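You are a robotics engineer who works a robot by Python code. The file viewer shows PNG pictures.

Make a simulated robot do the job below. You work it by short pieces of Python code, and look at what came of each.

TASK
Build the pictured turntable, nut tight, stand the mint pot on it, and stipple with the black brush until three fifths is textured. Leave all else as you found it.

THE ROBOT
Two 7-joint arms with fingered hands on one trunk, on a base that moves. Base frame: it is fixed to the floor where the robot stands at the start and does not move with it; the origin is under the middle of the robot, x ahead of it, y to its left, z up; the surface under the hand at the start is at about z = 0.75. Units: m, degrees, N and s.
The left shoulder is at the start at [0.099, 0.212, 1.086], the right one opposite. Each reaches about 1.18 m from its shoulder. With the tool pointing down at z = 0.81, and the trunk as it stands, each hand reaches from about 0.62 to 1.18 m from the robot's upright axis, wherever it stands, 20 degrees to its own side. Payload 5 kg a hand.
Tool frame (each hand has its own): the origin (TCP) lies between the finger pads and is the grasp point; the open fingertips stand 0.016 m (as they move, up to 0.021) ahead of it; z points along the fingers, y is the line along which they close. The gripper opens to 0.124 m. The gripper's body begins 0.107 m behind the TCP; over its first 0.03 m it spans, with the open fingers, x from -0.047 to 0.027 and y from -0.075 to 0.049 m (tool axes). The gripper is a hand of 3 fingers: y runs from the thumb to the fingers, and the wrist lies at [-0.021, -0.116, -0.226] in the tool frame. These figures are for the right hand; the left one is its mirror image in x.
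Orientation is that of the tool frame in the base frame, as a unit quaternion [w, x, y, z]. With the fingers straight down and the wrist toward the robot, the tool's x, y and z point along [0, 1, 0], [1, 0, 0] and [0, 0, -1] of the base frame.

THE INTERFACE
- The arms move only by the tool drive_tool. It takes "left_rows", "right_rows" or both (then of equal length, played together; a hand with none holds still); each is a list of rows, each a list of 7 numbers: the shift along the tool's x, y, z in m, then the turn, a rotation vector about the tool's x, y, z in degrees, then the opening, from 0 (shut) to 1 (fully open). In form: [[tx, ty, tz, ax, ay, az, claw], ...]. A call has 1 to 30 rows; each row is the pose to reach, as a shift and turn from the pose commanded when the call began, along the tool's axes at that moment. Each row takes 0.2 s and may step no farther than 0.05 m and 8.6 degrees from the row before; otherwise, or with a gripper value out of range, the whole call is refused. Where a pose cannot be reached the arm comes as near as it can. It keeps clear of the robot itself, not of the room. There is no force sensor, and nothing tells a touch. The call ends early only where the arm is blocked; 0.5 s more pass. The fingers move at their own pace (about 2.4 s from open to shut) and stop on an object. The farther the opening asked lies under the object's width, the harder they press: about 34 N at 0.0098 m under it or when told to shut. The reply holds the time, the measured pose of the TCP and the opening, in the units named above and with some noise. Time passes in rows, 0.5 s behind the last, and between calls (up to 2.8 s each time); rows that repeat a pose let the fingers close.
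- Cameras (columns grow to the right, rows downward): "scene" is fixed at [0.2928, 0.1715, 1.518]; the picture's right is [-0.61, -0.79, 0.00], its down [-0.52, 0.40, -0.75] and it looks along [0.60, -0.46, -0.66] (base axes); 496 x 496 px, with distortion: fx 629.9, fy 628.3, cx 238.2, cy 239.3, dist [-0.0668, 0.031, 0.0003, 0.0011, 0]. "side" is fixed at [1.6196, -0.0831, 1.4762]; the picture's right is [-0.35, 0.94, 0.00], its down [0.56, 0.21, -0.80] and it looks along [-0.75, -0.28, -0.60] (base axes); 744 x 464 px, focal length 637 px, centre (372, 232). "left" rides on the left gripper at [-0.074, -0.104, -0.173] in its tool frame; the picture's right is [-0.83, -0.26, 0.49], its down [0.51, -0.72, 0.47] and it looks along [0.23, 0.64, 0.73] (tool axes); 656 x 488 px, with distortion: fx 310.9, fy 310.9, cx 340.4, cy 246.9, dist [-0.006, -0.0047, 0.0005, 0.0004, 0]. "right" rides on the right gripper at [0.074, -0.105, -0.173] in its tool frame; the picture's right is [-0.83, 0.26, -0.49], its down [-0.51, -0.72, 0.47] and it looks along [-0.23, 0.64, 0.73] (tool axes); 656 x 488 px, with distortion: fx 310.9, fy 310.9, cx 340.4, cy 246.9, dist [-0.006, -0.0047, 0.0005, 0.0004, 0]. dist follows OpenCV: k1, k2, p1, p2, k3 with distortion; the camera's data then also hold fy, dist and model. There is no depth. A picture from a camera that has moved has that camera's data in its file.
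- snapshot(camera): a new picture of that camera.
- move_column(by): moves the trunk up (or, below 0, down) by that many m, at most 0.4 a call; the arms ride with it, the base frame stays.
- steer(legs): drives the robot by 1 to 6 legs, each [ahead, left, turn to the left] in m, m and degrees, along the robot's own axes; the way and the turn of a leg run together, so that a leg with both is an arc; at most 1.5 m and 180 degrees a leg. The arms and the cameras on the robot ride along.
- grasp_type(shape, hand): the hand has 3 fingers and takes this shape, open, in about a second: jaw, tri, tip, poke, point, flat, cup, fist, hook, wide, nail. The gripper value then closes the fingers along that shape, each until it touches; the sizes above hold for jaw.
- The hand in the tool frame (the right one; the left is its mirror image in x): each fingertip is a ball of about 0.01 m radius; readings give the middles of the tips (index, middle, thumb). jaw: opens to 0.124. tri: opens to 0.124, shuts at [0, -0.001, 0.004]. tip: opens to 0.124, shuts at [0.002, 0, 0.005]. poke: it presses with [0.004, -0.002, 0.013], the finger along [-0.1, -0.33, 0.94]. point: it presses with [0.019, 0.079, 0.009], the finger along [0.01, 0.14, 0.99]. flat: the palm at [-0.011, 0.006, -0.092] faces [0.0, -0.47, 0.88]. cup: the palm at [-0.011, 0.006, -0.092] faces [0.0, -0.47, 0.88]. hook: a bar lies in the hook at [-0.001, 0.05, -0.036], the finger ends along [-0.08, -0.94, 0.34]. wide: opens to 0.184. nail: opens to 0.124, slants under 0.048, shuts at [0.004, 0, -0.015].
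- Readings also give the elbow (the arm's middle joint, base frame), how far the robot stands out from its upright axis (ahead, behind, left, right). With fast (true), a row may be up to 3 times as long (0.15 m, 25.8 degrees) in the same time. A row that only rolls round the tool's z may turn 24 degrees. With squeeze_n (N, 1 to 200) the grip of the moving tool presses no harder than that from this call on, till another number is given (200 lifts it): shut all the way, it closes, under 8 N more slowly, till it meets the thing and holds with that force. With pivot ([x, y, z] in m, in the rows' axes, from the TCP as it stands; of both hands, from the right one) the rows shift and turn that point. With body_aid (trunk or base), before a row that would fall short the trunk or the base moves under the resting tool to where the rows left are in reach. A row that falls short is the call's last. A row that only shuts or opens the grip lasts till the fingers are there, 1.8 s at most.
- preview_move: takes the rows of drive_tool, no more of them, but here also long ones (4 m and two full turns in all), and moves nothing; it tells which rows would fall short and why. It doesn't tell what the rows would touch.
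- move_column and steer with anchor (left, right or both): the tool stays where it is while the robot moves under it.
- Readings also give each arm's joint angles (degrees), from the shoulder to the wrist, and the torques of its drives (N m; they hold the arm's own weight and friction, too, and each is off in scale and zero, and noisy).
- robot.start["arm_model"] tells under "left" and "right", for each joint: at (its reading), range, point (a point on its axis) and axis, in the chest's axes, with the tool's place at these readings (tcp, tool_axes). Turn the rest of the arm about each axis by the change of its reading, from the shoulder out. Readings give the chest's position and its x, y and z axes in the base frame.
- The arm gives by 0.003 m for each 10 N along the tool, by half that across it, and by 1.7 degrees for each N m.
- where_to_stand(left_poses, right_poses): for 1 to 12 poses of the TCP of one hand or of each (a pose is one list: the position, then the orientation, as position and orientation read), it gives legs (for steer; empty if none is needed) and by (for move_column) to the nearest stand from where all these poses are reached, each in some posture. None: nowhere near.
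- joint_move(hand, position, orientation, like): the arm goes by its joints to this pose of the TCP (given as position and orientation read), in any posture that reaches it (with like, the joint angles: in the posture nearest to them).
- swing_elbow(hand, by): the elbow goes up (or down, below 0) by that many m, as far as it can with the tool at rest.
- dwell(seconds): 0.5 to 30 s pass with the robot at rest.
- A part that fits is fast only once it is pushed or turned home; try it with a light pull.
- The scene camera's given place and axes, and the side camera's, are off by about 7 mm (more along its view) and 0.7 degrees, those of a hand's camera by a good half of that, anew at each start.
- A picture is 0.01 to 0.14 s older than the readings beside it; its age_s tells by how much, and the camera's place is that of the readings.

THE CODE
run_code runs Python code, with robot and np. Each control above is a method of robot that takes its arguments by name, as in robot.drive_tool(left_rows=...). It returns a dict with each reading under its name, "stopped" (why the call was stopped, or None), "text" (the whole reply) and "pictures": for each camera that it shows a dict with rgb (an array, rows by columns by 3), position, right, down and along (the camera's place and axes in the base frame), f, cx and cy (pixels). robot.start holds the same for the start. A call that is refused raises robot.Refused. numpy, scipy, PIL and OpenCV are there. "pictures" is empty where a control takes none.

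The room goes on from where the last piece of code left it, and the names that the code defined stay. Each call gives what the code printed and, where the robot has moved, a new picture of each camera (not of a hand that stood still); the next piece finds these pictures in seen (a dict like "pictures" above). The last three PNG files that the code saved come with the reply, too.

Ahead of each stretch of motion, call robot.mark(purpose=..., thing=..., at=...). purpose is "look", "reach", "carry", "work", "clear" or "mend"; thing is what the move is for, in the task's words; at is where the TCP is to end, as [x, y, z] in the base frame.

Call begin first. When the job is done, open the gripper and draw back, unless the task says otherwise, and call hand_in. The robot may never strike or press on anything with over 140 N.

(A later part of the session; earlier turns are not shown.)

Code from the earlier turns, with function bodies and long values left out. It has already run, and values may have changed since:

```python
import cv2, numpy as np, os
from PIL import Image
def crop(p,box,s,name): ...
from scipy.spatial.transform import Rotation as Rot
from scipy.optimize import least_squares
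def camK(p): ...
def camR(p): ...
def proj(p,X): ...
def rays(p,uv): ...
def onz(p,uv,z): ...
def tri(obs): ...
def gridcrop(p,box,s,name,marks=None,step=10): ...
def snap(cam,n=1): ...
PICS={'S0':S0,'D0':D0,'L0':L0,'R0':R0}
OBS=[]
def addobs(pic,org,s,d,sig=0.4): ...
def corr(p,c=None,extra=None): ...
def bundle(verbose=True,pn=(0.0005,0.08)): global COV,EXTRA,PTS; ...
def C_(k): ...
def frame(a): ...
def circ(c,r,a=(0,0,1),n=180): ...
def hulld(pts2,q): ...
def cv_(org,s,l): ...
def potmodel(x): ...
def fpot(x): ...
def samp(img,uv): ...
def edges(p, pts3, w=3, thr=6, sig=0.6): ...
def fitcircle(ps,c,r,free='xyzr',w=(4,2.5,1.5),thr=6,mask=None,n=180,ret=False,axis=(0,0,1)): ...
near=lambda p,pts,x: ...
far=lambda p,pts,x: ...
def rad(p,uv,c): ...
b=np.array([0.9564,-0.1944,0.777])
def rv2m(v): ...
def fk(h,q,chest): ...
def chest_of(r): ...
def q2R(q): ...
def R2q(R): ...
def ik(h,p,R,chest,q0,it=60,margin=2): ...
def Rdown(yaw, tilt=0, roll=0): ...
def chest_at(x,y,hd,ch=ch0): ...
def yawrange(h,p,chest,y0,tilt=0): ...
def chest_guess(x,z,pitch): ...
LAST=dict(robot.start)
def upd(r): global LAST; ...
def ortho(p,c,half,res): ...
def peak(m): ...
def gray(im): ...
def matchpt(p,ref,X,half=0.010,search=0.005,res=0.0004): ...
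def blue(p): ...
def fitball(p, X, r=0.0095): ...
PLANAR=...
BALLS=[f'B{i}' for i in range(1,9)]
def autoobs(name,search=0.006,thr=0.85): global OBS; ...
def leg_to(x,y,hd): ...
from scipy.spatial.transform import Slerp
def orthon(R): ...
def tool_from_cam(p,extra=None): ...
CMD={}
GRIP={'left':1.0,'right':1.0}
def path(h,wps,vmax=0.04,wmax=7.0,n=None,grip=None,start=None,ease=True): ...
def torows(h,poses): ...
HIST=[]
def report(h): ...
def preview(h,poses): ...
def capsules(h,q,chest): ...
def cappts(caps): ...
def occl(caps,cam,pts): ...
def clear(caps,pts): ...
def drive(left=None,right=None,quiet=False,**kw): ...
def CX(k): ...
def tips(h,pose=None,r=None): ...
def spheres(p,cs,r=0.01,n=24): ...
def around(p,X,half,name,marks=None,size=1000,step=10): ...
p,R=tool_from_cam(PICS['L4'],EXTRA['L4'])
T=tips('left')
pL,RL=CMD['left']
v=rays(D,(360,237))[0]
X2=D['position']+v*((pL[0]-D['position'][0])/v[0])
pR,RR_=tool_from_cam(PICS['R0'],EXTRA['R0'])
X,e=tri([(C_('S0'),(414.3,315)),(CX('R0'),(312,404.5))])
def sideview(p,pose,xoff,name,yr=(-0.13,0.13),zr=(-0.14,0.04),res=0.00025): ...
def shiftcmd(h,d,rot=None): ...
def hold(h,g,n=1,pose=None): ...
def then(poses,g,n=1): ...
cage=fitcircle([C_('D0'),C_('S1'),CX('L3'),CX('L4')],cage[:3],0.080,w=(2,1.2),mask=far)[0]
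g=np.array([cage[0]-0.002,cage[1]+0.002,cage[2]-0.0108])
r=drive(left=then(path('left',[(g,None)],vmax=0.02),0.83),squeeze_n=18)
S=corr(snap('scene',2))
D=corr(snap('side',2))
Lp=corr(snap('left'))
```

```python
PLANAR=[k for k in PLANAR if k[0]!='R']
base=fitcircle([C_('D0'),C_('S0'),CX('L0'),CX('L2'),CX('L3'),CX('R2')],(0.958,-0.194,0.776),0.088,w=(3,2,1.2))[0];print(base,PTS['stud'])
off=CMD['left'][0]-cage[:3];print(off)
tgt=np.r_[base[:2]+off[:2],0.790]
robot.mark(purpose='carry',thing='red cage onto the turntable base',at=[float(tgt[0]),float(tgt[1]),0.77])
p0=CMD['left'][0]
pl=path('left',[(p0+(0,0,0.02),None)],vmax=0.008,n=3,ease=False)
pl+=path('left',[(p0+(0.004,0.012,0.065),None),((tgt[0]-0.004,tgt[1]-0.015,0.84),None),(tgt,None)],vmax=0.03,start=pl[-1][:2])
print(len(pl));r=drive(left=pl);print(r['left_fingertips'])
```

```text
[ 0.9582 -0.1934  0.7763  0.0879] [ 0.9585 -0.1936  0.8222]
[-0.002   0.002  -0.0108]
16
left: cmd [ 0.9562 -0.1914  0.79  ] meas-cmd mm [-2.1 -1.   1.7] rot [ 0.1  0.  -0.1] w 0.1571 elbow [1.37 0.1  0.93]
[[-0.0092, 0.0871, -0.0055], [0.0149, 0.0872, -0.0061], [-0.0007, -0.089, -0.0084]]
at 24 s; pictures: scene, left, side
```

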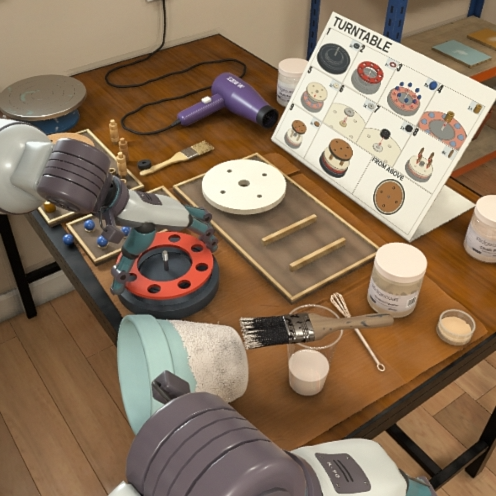

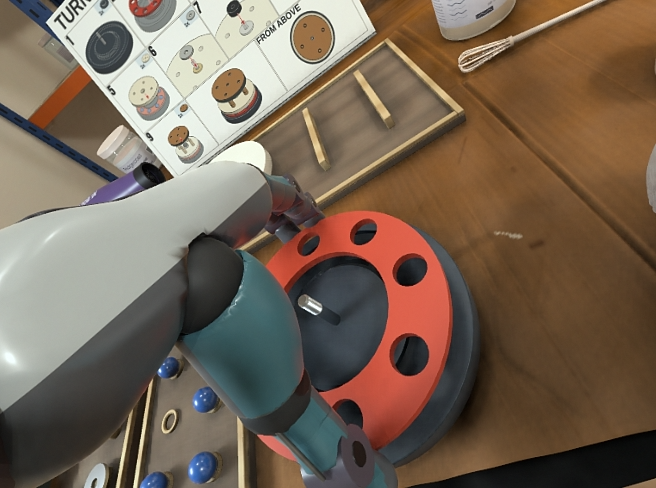

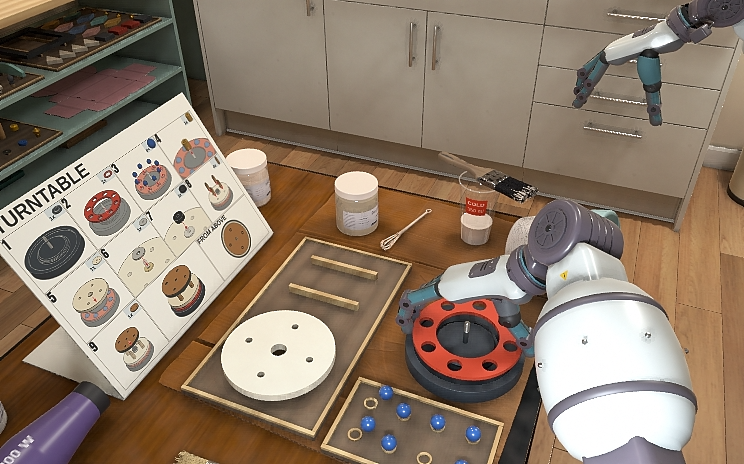

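```python
def look(n=2,hands=('left',)):
    global S,D,Lp,Rp
    S=corr(snap('scene',n));D=corr(snap('side',n))
    if 'left' in hands: Lp=corr(snap('left',n))
    if 'right' in hands: Rp=corr(snap('right',n))
look()
def isred(p,uv):
    v=samp(p['rgb'].astype(float),uv);return (v[:,0]>1.8*v[:,1])&(v[:,0]>120)
def redmask(dr,fn):
    def m(p,pts,x):
        c=x[:3];q=c+(pts-c)*(1+dr/x[3]);return fn(p,pts,x)&isred(p,proj(p,q))
    return m
c0=CMD['left'][0]-off
c1=fitcircle([S,D],c0,0.0801,free='xyz',w=(3,2,1.2),mask=redmask(-0.004,far));print(c1)
c2=fitcircle([S,D],c0,0.0459,free='xyz',w=(3,2,1.2),mask=redmask(0.004,near));print(c2)
print(c1[0][:3]-base[:3],c2[0][:3]-base[:3])
mk=np.r_[circ(c1[0][:3],0.0801,n=90),circ(c1[0][:3],0.0459,n=60),circ(base[:3],0.088,n=90)]
around(S,c0,0.12,'a.png',proj(S,mk));around(D,c0,0.12,'b.png',proj(D,mk));
```

```text
(array([ 0.9566, -0.1907,  0.8002,  0.0801]), (77, 0.11))
(array([ 0.9594, -0.1915,  0.8006,  0.0459]), (163, 0.09))
[-0.0017  0.0027  0.0239] [0.0012 0.002  0.0243]
a.png org (92, 203) s 6.9
b.png org (383, 266) s 6.1
at 24 s; pictures: a.png, b.png
```

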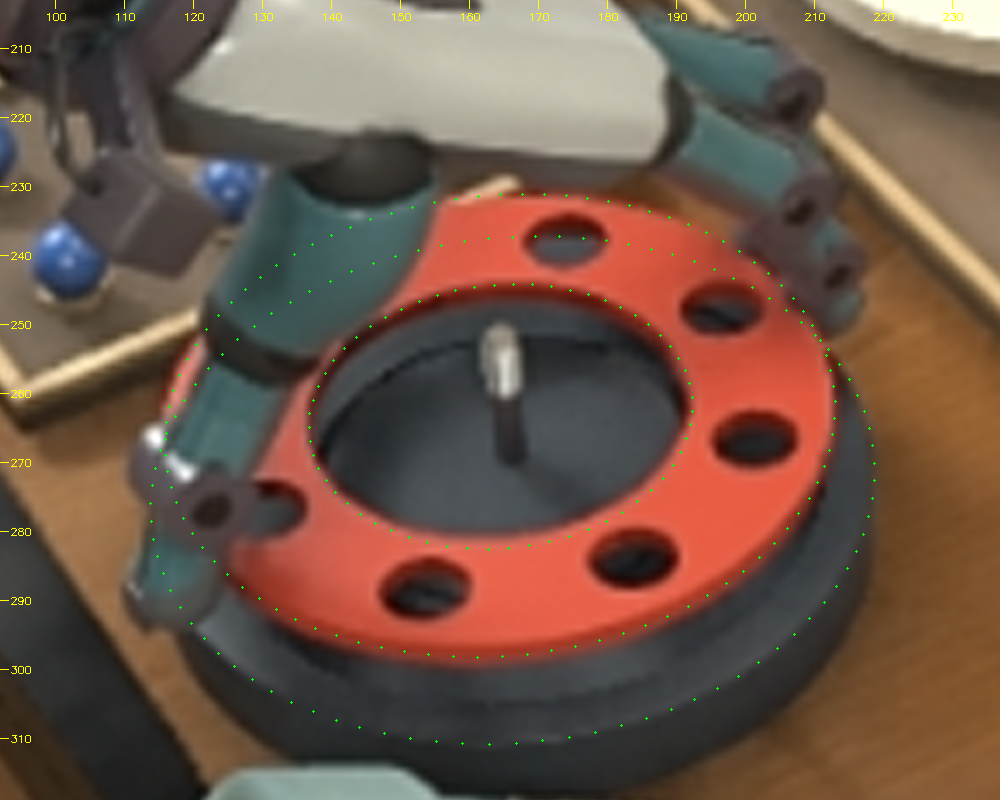

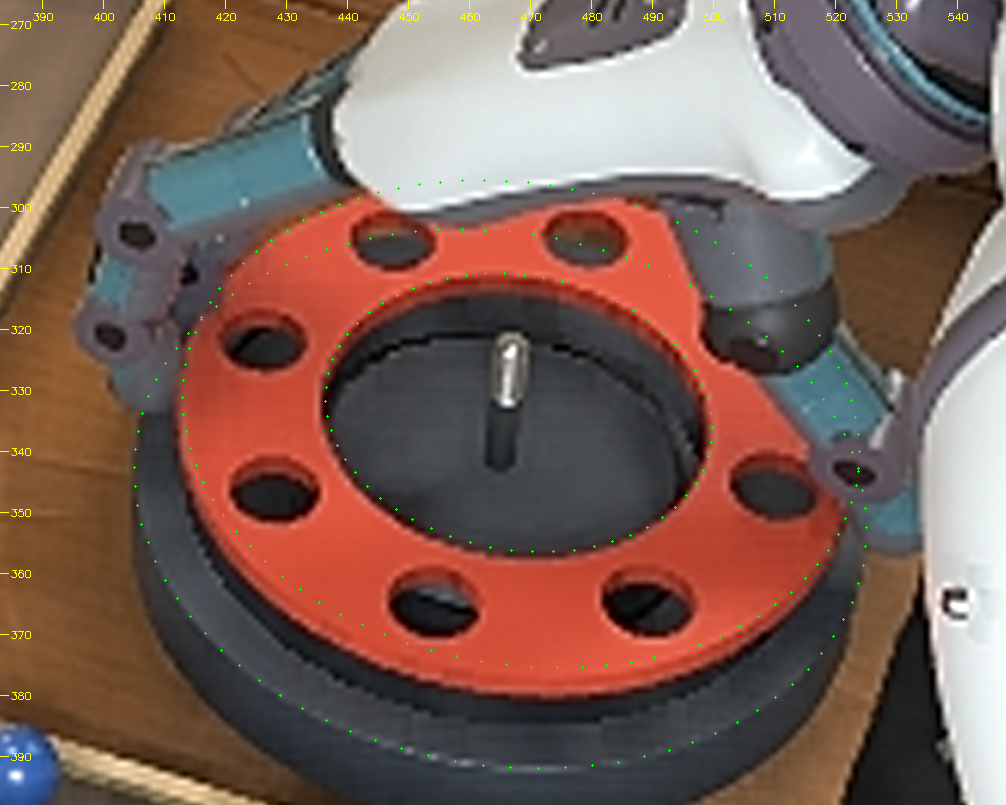

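```python
p0=CMD['left'][0]
t=np.array([p0[0]-0.0008,p0[1]-0.0021,0.7805])
r=drive(left=then(then(path('left',[(t,None)],vmax=0.005),GRIP['left'],2),0.93))
look(1)
around(S,base[:3],0.12,'a.png');around(D,base[:3],0.12,'b.png');
```

```text
left: cmd [ 0.9554 -0.1935  0.7805] meas-cmd mm [-0.8 -0.7  0.4] rot [ 0.1  0.  -0.1] w 0.1708 elbow [1.37 0.11 0.93]
a.png org (95, 214) s 7.0
b.png org (383, 279) s 6.2
at 26 s; pictures: scene, left, side, a.png, b.png
```

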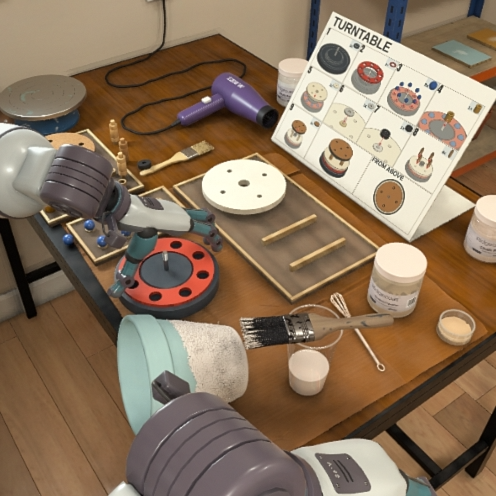

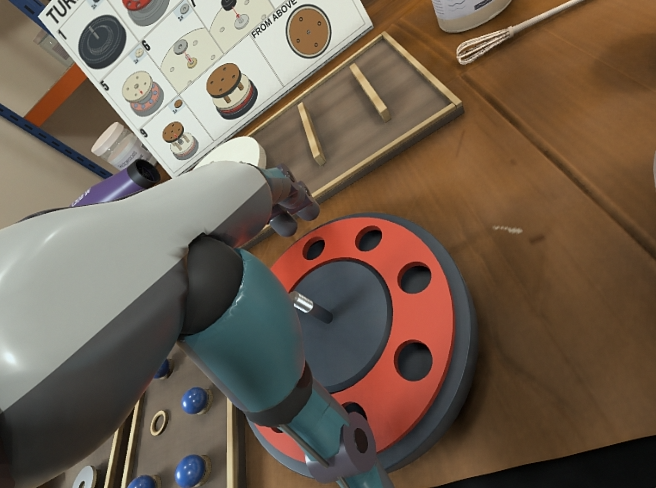

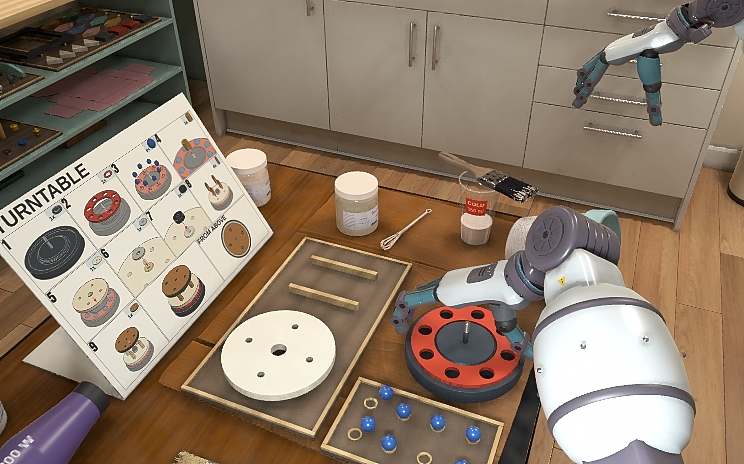

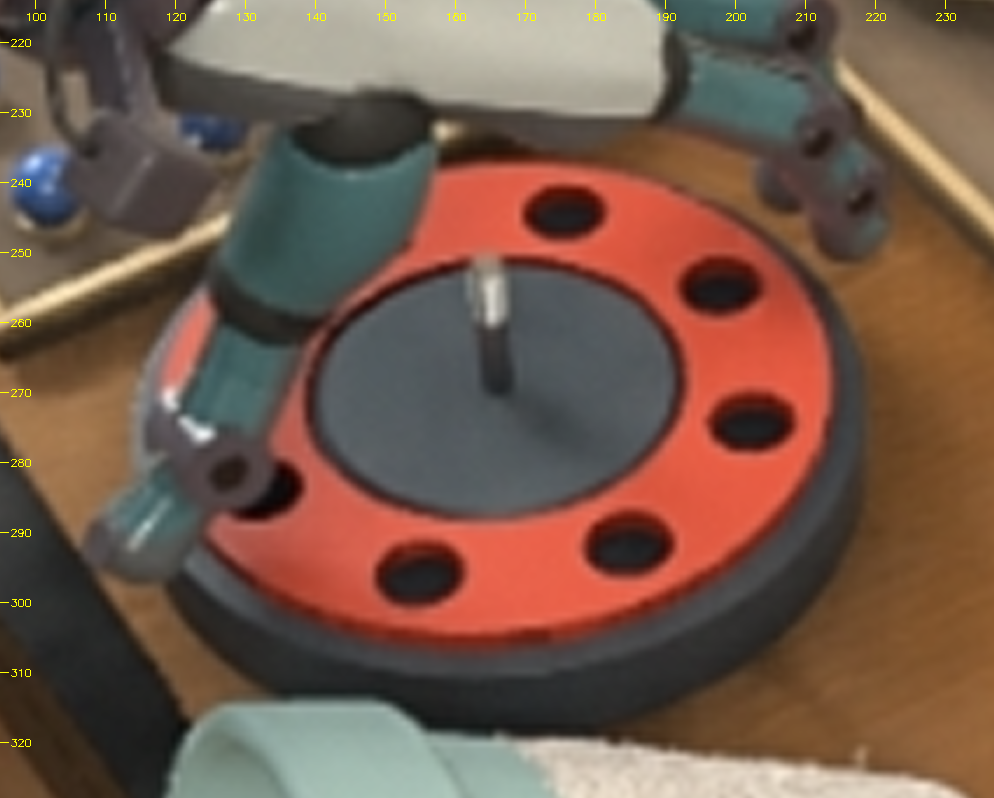

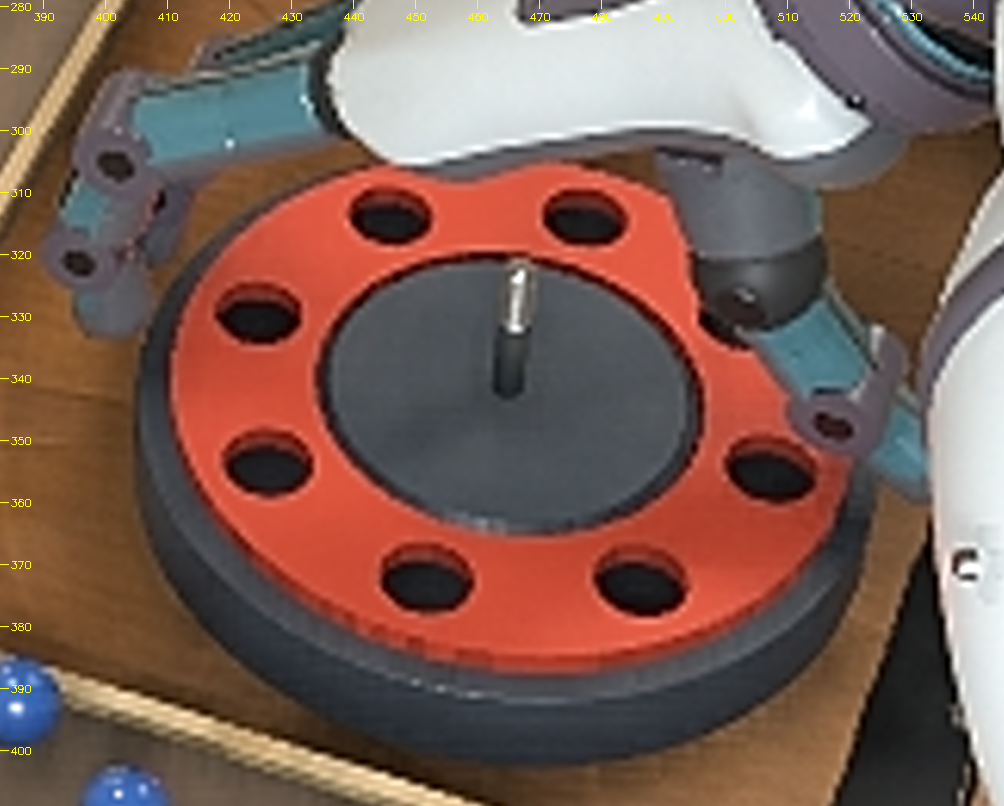

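```python
def fitholes(ps,c,Rc,rh,n,a0,zfree=True,mask=near,w=(3,2,1.2),thr=12):
    out=[]
    for k in range(n):
        a=np.radians(a0+360/n*k);h=np.array(c)+Rc*np.array([np.cos(a),np.sin(a),0])
        try:
            x,info=fitcircle(ps,h,rh,free='xyz' if zfree else 'xy',w=w,mask=mask,n=48,thr=thr);out.append((k,x[:3],info))
        except Exception as e: pass
    return out
cg=fitcircle([S,D],np.r_[base[:2],0.7813],0.0459,free='xyz',w=(2,1.2),mask=redmask(0.004,near));print(cg)
for k,x,i in fitholes([S,D],cg[0][:3],0.0632,0.0101,8,-2.5,mask=redmask(0.003,lambda p,q,x:np.ones(len(q),bool))):
    d=x-cg[0][:3];print(k,x,i,'r %.4f ang %.1f'%(np.linalg.norm(d[:2]),(np.degrees(np.arctan2(d[1],d[0]))-45*k+180)%360-180))
print({k:PTS[k] for k in BALLS})
p0=CMD['left'][0]
robot.mark(purpose='clear',thing='red cage',at=[1.02,-0.23,0.86])
drive(left=path('left',[(p0+(0.003,0,0.045),None),((1.02,-0.23,0.86),Rdown(-105))],vmax=0.035))
robot.mark(purpose='reach',thing='first blue ball',at=[float(a) for a in PTS['B8']])
r=upd(robot.grasp_type(shape='tip',hand='left'));GRIP['left']=1.0;print(r['left_fingertips'],r['left_width'])
pl=path('left',[(PTS['B8']+(-0.004,0.004,0.06),Rdown(-120)),(PTS['B8']+(0,0,0.035),None)],grip=0.036/0.124,n=8)
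r=drive(left=pl);print(r['left_fingertips'])
```

```text
(array([ 0.9587, -0.1928,  0.783 ,  0.0459]), (163, 0.07))
0 [ 1.0214 -0.1964  0.7826] (59, 0.22) r 0.0628 ang -3.3
1 [ 1.0062 -0.1508  0.7834] (53, 0.24) r 0.0634 ang -3.5
2 [ 0.9621 -0.1298  0.7828] (69, 0.18) r 0.0630 ang -3.1
3 [ 0.9167 -0.1459  0.7826] (65, 0.11) r 0.0630 ang -3.1
4 [ 0.8956 -0.1894  0.783 ] (96, 0.14) r 0.0632 ang -3.1
5 [ 0.9116 -0.235   0.7828] (96, 0.09) r 0.0632 ang -3.2
6 [ 0.9553 -0.2559  0.7829] (96, 0.16) r 0.0632 ang -3.1
7 [ 1.0009 -0.2398  0.7827] (96, 0.14) r 0.0631 ang -3.1
{'B1': array([ 1.1553, -0.1021,  0.7585]), 'B2': array([ 1.1546, -0.148 ,  0.7702]), 'B3': array([ 1.1003, -0.1464,  0.7699]), 'B4': array([ 1.0988, -0.1943,  0.7699]), 'B5': array([ 1.1513, -0.244 ,  0.7703]), 'B6': array([ 1.0973, -0.2423,  0.7699]), 'B7': array([ 1.1341, -0.2795,  0.7696]), 'B8': array([ 1.0772, -0.2746,  0.7699])}
left: cmd [ 1.02 -0.23  0.86] meas-cmd mm [-0.7 -1.1 -0.7] rot [ 0.1 -0.2 -0.1] w 0.1714 elbow [1.44 0.09 0.99]
[[0.0001, 0.0709, 0.0025], [0.0126, -0.0037, -0.0513], [-0.001, -0.0734, 0.0023]] 0.1142
left: cmd [ 1.0772 -0.2746  0.8049] meas-cmd mm [-2.5  0.4  0.5] rot [ 0.1 -0.1  0.2] w 0.0345 elbow [1.48 0.11 1.01]
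[[-0.0014, 0.0231, 0.0047], [0.0126, -0.0038, -0.0573], [-0.0001, -0.0252, 0.0027]]
at 31 s; pictures: scene, left, side
```

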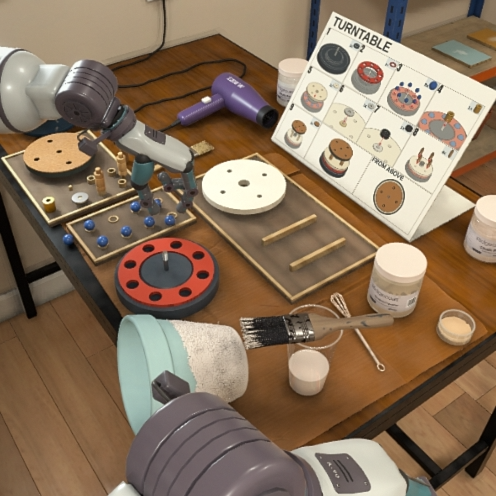

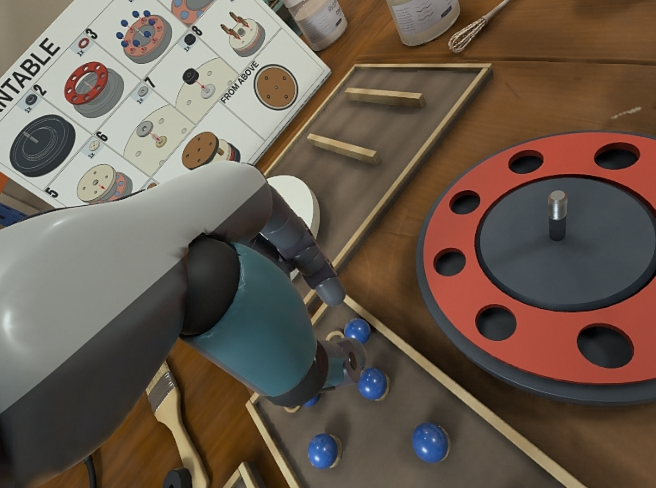

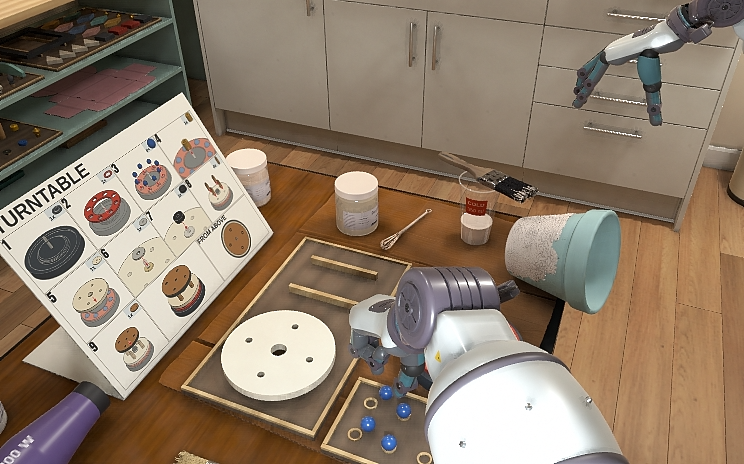

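```python
allm=lambda p,q,x:np.ones(len(q),bool)
def obs_hole(name,key,X,r=0.0101,w=(4,2,1.2)):
    p=CX(name);uv=proj(p,X)[0];H,W=p['rgb'].shape[:2]
    if not(10<uv[0]<W-10 and 10<uv[1]<H-10): return None
    try: x,info=fitcircle([p],X,r,free='xy',w=w,mask=redmask(0.003,lambda p,q,x:~far(p,q,x)),n=60,thr=12)
    except Exception: return None
    if info[0]<20 or info[1]>0.3: return None
    OBS.append((name,key,proj(p,x[:3])[0],0.4));return x[:3]
PICS['S2']=snap('scene',3);PICS['D2']=snap('side',1);PICS['L5']=snap('left',2)
PICS['D2']=D|{'position':PICS['D2']['position'],'right':PICS['D2']['right'],'down':PICS['D2']['down'],'along':PICS['D2']['along']}  # last side picture, cage in view
cc=cg[0][:3]
HOLE={k:cc+0.0632*np.array([np.cos(np.radians(45*k-3.2)),np.sin(np.radians(45*k-3.2)),0]) for k in range(8)}
autoobs('L5',0.005)
for k,X in HOLE.items():
    print(k,[None if (x:=obs_hole(n,f'C{k}',X,w=(2,1.2) if n!='L5' else (5,2,1.2))) is None else np.round((x-X)[:2]*1e3,1) for n in('S2','D2','L5')])
sd=bundle()
p,R=tool_from_cam(PICS['L5'],EXTRA['L5']);print('cam-cmd',(p-CMD['left'][0])*1e3,np.degrees(Rot.from_matrix(R@CMD['left'][1].T).as_rotvec()))
print({k:PTS[k] for k in PTS if k[0] in 'BC'})
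look(2);T=tips('left')
around(S,CMD['left'][0],0.08,'a.png',spheres(S,T));around(D,CMD['left'][0],0.08,'b.png',spheres(D,T))
gridcrop(PICS['L5'],(240,180,480,480),3.5,'c.png',np.r_[spheres(CX('L5'),T),spheres(CX('L5'),[PTS[k] for k in BALLS],0.0097)]);
```

```text
L5 ['bt4', 'gt2', 'B4(9.9)', 'B5(9.7)', 'B6(9.8)', 'B8(9.5)']
0 [array([-0.2,  0.1]), array([0.5, 0.1]), array([-0.6, -0.2])]
1 [array([-0.4,  0.3]), array([0.5, 0.1]), array([-0.6, -0.7])]
2 [array([-0.5,  0.1]), array([0.4, 0. ]), None]
3 [array([-0.4,  0. ]), None, None]
4 [array([-0.3,  0.2]), array([ 0.3, -0.2]), array([-0.9, -0.8])]
5 [array([-0.1, -0. ]), array([0.4, 0.1]), array([-0.7, -0.8])]
6 [array([-0.2,  0.2]), array([0.7, 0.1]), array([-0.7, -0.6])]
7 [array([-0.5,  0.3]), array([0.7, 0.4]), array([-0.8, -0.3])]
scene [ 3.8 -1.  -5.6] [-0.58 -0.09 -0.75] sd [1.8 2.2 1.9] [0.1  0.1  0.09]
side [-1.5  0.5  2.6] [ 0.07 -0.25  0.25] sd [2.4 2.5 2.1] [0.14 0.13 0.13]
left [ 2.5 -4.   3.4] [ 0.04 -0.56 -0.12] sd [1.1 1.1 1.5] [0.09 0.08 0.08]
right [-1.8 -1.5  0.1] [0.02 0.07 0.05] sd [1.2 1.3 1.6] [0.1  0.09 0.09]
S0 rms 0.19 [] 
L0 rms 0.24 [] (array([0.2, 0. , 0.1]), array([-0.02,  0.01,  0.06]))
R0 rms 0.28 [('gt2', array([-1.4,  0.4]))] (array([-0. , -0.3,  0.1]), array([0.04, 0.03, 0.04]))
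D0 rms 0.16 [] 
L1 rms 0.17 [] (array([-0.1,  0.1, -0. ]), array([-0.  , -0.04, -0.02]))
R1 rms 0.18 [] (array([ 0. ,  0.3, -0. ]), array([-0.07,  0.02,  0.01]))
L2 rms 0.33 [('bt2', array([-1.7, -1.1]))] (array([-0.1,  0.1,  0.1]), array([-0.02, -0.02,  0.02]))
R2 rms 0.22 [('gt2', array([ 0.7, -1.1]))] (array([ 0.1, -0.2,  0. ]), array([ 0.06,  0.01, -0.03]))
L3 rms 0.17 [] (array([ 0.1, -0.4,  0.2]), array([ 0.09, -0.01, -0.05]))
R3 rms 0.25 [] (array([-0.1,  0.1, -0.1]), array([-0.02, -0.05, -0.01]))
L4 rms 0.16 [] (array([-0. , -0.2, -0.3]), array([-0.01, -0.03, -0.04]))
L5 rms 0.30 [('gt2', array([1.2, 0.2]))] (array([0.1, 0.2, 0. ]), array([-0.03,  0.03,  0.01]))
S2 rms 0.09 [] 
D2 rms 0.08 [] 
cam-cmd [-0.781   1.7943  0.762 ] [ 0.136  -0.1203  0.1213]
{'B1': array([ 1.1546, -0.1022,  0.759 ]), 'B2': array([ 1.1539, -0.148 ,  0.7708]), 'B3': array([ 1.0996, -0.1464,  0.7705]), 'B4': array([ 1.0982, -0.1942,  0.7705]), 'B5': array([ 1.1505, -0.2439,  0.7709]), 'B6': array([ 1.0966, -0.2422,  0.7706]), 'B7': array([ 1.1334, -0.2794,  0.7703]), 'B8': array([ 1.0764, -0.2745,  0.7706]), 'C0': array([ 1.0213, -0.1959,  0.7831]), 'C1': array([ 1.0054, -0.1508,  0.783 ]), 'C2': array([ 0.9617, -0.1298,  0.783 ]), 'C4': array([ 0.8952, -0.1894,  0.7832]), 'C5': array([ 0.9113, -0.2349,  0.7833]), 'C6': array([ 0.9548, -0.2557,  0.7831]), 'C7': array([ 1.0002, -0.2396,  0.7829])}
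a.png org (124, 170) s 11.4
b.png org (326, 328) s 8.4
at 31 s; pictures: a.png, b.png, c.png
```

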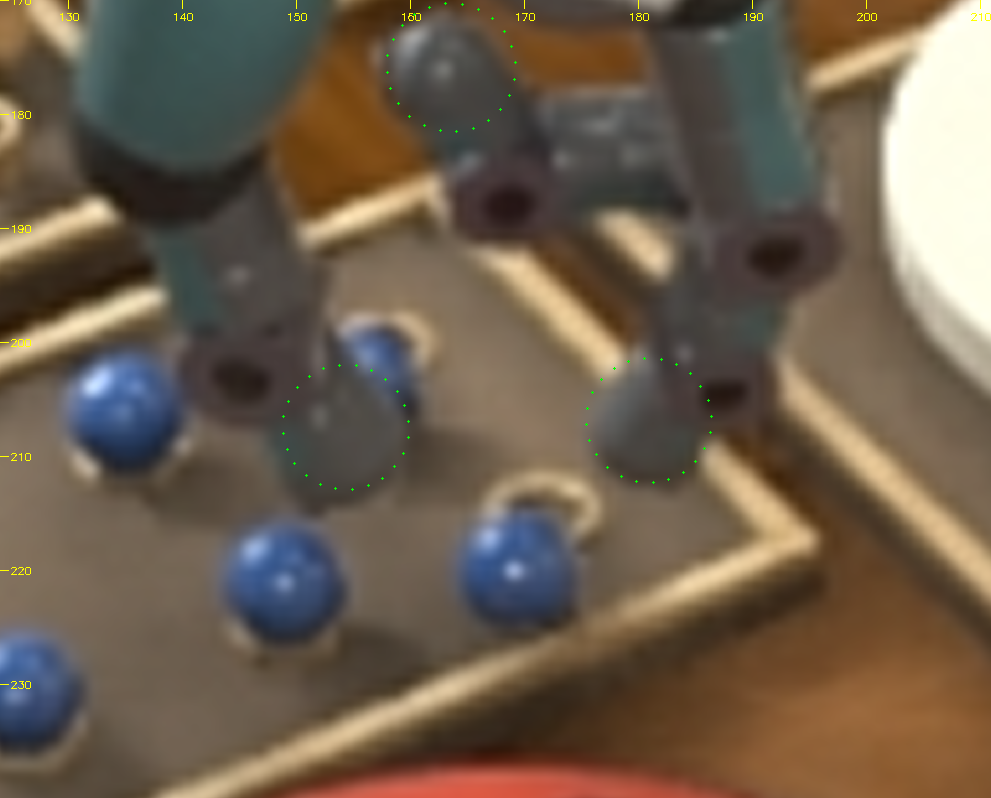

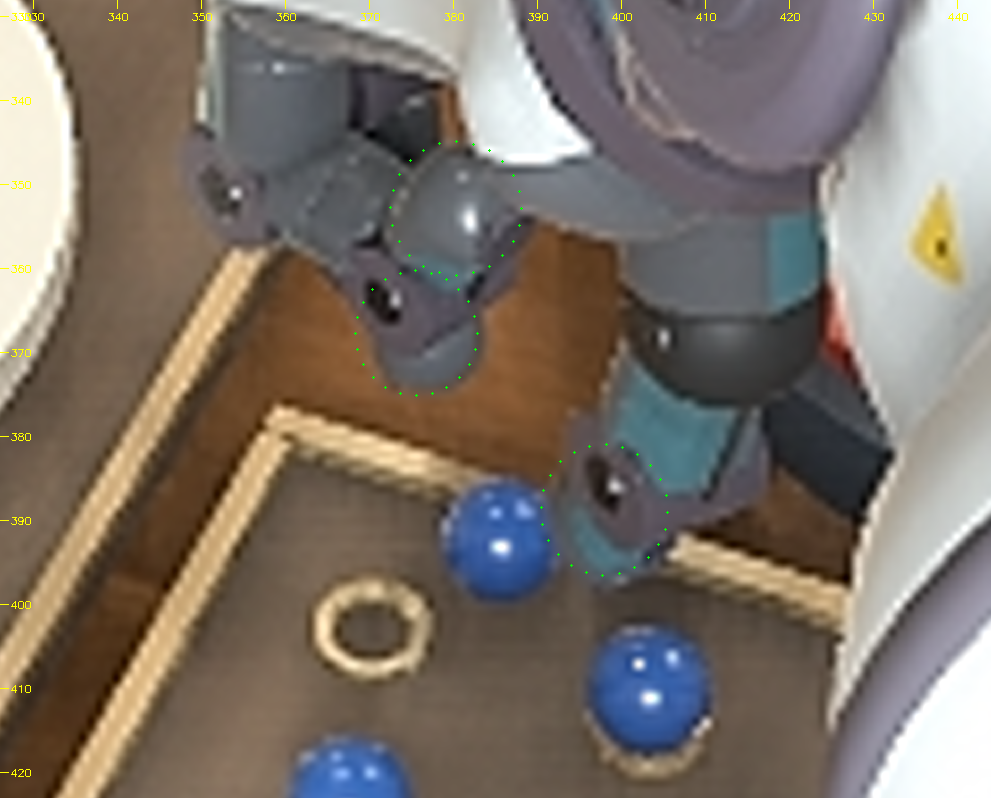

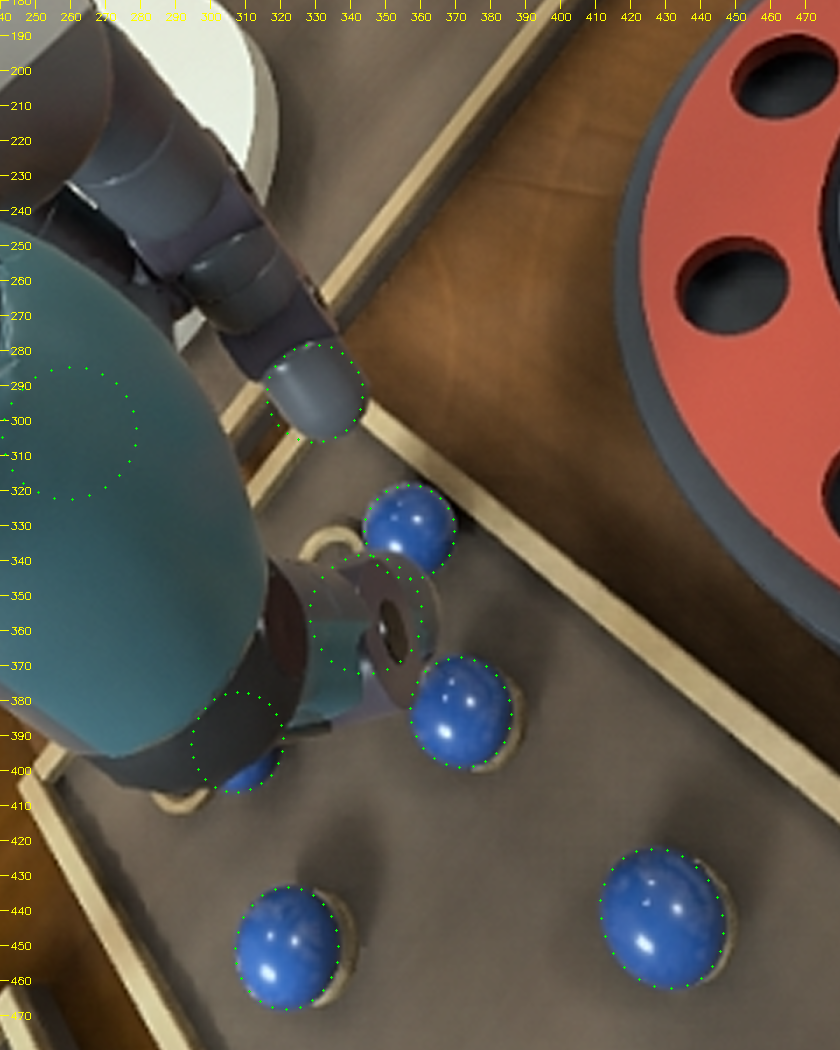

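```python
shiftcmd('left',(-0.0008,0.0006,0.0004))
BP={k:PTS[k].copy() for k in BALLS}
cc=np.mean([PTS[f'C{k}'] for k in (0,4,1,5,2,6)],0);print(cc)
HOLE={k:cc+0.0632*np.array([np.cos(np.radians(45*k-3.2)),np.sin(np.radians(45*k-3.2)),0]) for k in range(8)}
TIPMID=np.array([-0.0007,-0.001,0.0067])
def ballpose(X,yaw): R=Rdown(yaw);return X-R@TIPMID,R
p,R=ballpose(BP['B8'],-87)
pl=path('left',[(p+(0,0,0.018),R),(p,R)],vmax=0.012,wmax=7.5,grip=0.034/0.124)
r=drive(left=then(pl,0.0),squeeze_n=10);print(len(pl),r['left_fingertips'])
look(1);T=tips('left')
around(S,CMD['left'][0],0.06,'a.png',spheres(S,T),size=700);around(D,CMD['left'][0],0.06,'b.png',spheres(D,T),size=700);
```

```text
[ 0.9583 -0.1928  0.7831]
left: cmd [ 1.0772 -0.2754  0.7773] meas-cmd mm [-1.4 -2.3  2.3] rot [-0.2 -0.  -0. ] w 0.0138 elbow [1.43 0.12 0.96]
8 [[-0.0011, 0.0163, 0.0052], [0.0118, -0.0048, -0.0635], [0.0005, -0.0184, 0.0036]]
a.png org (136, 190) s 10.8
b.png org (341, 354) s 8.0
at 35 s; pictures: scene, left, side, a.png, b.png
```

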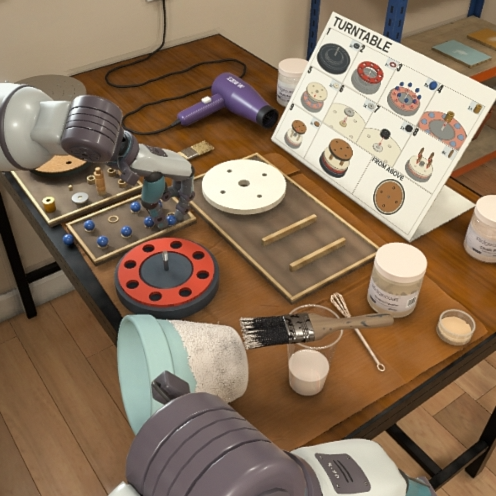

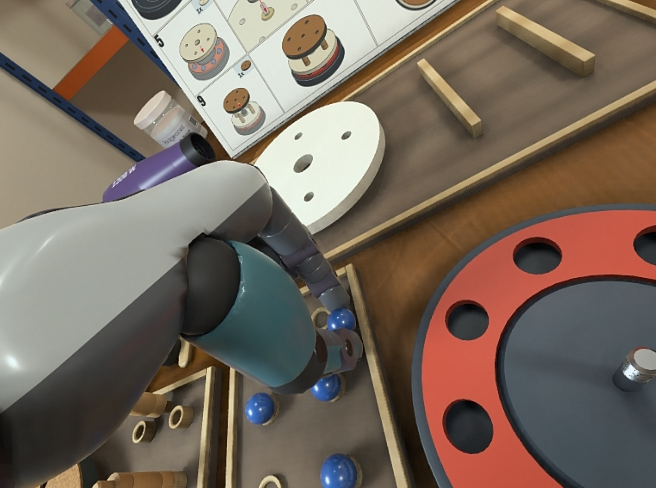

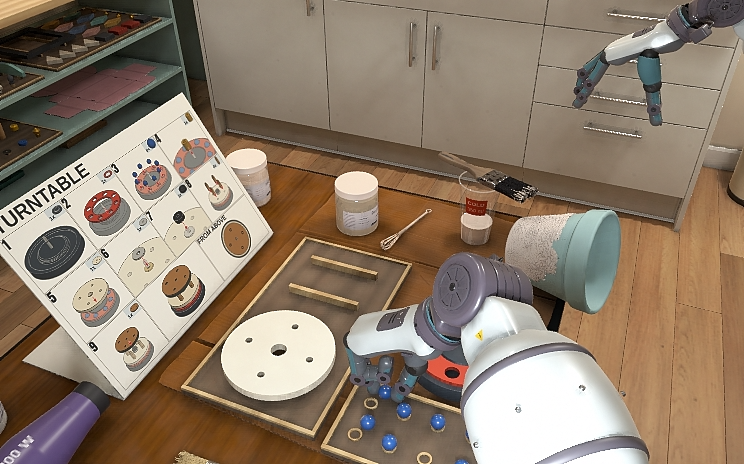

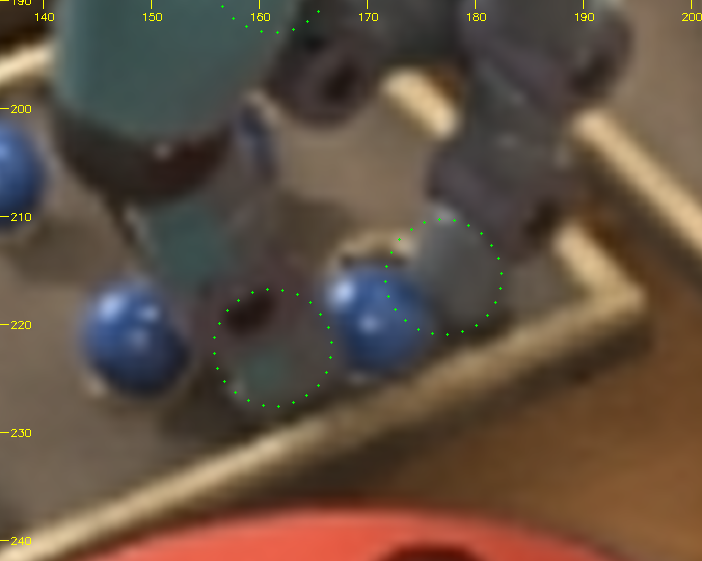

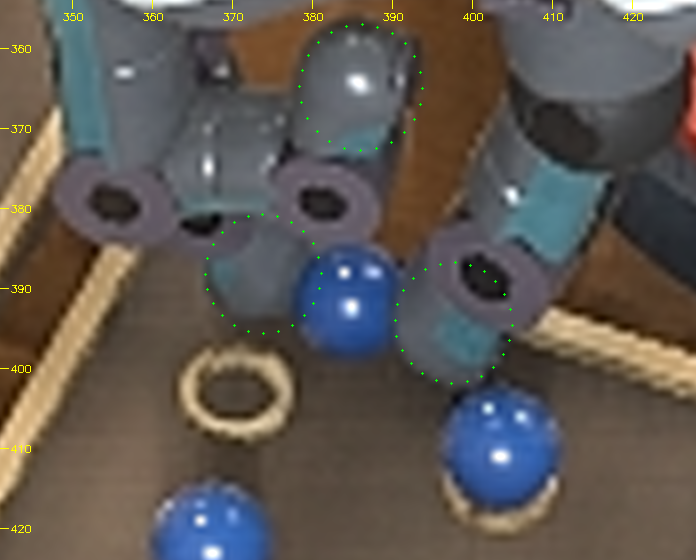

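```python
BALLS.remove('B8')
def arc(h,p,R,ztop,up=0.018,down=0.018,**kw):
    p0,R0=CMD[h];p=np.array(p,float);sl=Slerp([0,1],Rot.from_matrix([R0,R]))
    a=p0+0.22*(p-p0);b=p0+0.78*(p-p0)
    w=[(p0+(0,0,up),R0),((a[0],a[1],max(ztop,p0[2]+up)),sl(0.2).as_matrix()),((b[0],b[1],max(ztop,p[2]+down)),sl(0.85).as_matrix()),(p+(0,0,down),R),(p,R)]
    return path(h,w,**kw)
p,R=ballpose(HOLE[6]+(0,0,0.0087),-95)
robot.mark(purpose='carry',thing='blue ball into the cage',at=[float(a) for a in p])
pl=arc('left',p+(0,0,0.006),R,0.828,down=0.008,vmax=0.028);print(len(pl))
r=drive(left=pl);print(r['left_fingertips'])
def locate(h='left',holes=range(8),verbose=True,keep=False):
    # the hand camera's pose from known things; returns corrected picture and the tool pose
    global OBS
    name='tmp';PICS[name]=snap(h,1);EXTRA.pop(name,None)
    import io,contextlib
    with contextlib.redirect_stdout(io.StringIO()): autoobs(name,0.004)
    for k in holes:
        if f'C{k}' in PTS: obs_hole(name,f'C{k}',PTS[f'C{k}'])
    ob=[o for o in OBS if o[0]==name];OBS=[o for o in OBS if o[0]!=name];p=PICS.pop(name)
    if not ob: print('no marks');return corr(p),tool_from_cam(p)
    X=np.array([PTS[o[1]] for o in ob]);uv=np.array([o[2] for o in ob]);sg=np.array([o[3] for o in ob])
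    f=lambda e:np.r_[((proj(corr(p,None,e),X)-uv)/sg[:,None]).ravel(),e/np.r_[[0.0008]*3,[np.radians(0.1)]*3]]
    s=least_squares(f,np.zeros(6),x_scale=1e-3,loss='soft_l1');pose=tool_from_cam(p,s.x)
    if verbose: print('marks',[o[1] for o in ob],'rms %.2f'%np.sqrt(np.mean(s.fun[:-6]**2)),'cam-cmd',np.round((pose[0]-CMD[h][0])*1e3,1),np.round(np.degrees(Rot.from_matrix(pose[1]@CMD[h][1].T).as_rotvec()),2))
    return corr(p,None,s.x),pose
Lc,pose=locate(holes=[0,1,2,4,5,7]);look(1,())
X0=CMD['left'][0]+CMD['left'][1]@TIPMID
ob=[(p,b[0]) for p in(S,D,Lc) if (b:=fitball(p,X0))];print(len(ob));X,e=tri(ob);print(X,e,'to hole',(X-HOLE[6])*1e3,'in hand',pose[1].T@(X-pose[0]))
```

```text
9
left: cmd [ 0.9554 -0.2569  0.8045] meas-cmd mm [-1.7 -2.   0.8] rot [ 0.2 -0.2 -0.2] w 0.0118 elbow [1.36 0.08 0.95]
[[-0.0011, 0.0163, 0.0052], [0.0129, -0.0029, -0.0709], [-0.001, -0.0196, 0.0036]]
marks ['ct3', 'bt4', 'gt1', 'gt2', 'B5', 'B6', 'B7', 'C0', 'C4', 'C5'] rms 2.55 cam-cmd [-0.1  0.8  0.8] [ 0.17 -0.16 -0.1 ]
3
[ 0.9544 -0.2576  0.7956] [array([-0.2, -0.1]), array([-0.4, -0.3]), array([0.7, 0.5])] to hole [-0.3732 -1.7252 12.4365] in hand [-0.0007  0.0016  0.0097]
at 37 s; pictures: scene, left, side
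```

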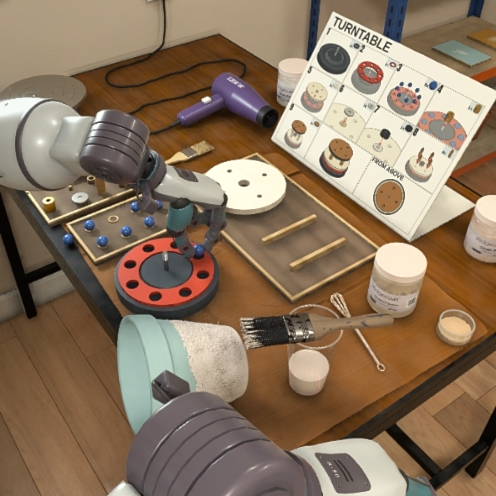

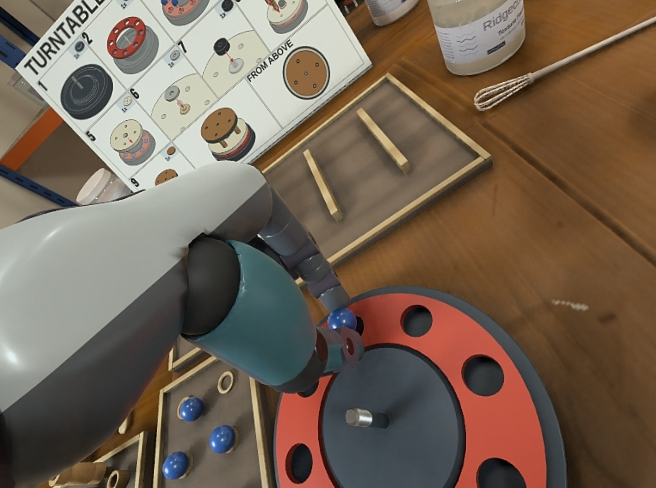

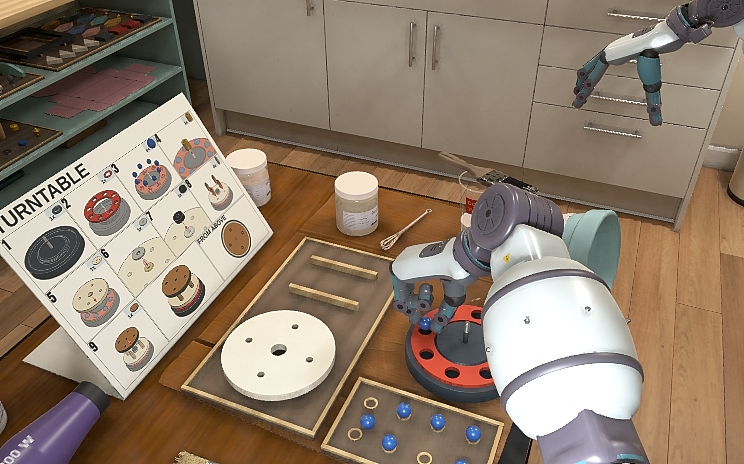

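```python
p0,R0=CMD['left']
OPEN=0.031/0.124
drive(left=then(path('left',[(p0+(0.0004,0.0017,-0.006),None)],n=2,ease=False),OPEN))
shiftcmd('left',(-0.0004,-0.0003,0.0007))
look(1)
b=[(p,x[0]) for p in(S,D) if (x:=fitball(p,HOLE[6]-(0,0,0.002)))];print(len(b),tri(b) if len(b)>1 else None,HOLE[6])
around(S,HOLE[6],0.06,'a.png',size=700);around(D,HOLE[6],0.06,'b.png',size=700);
```

```text
left: cmd [ 0.9558 -0.2552  0.7985] meas-cmd mm [0.1 0.  2.3] rot [ 0.3 -0.1 -0.2] w 0.0375 elbow [1.36 0.08 0.94]
1 None [ 0.9548 -0.2559  0.7831]
a.png org (162, 226) s 10.0
b.png org (384, 297) s 8.8
at 39 s; pictures: scene, left, side, a.png, b.png
```

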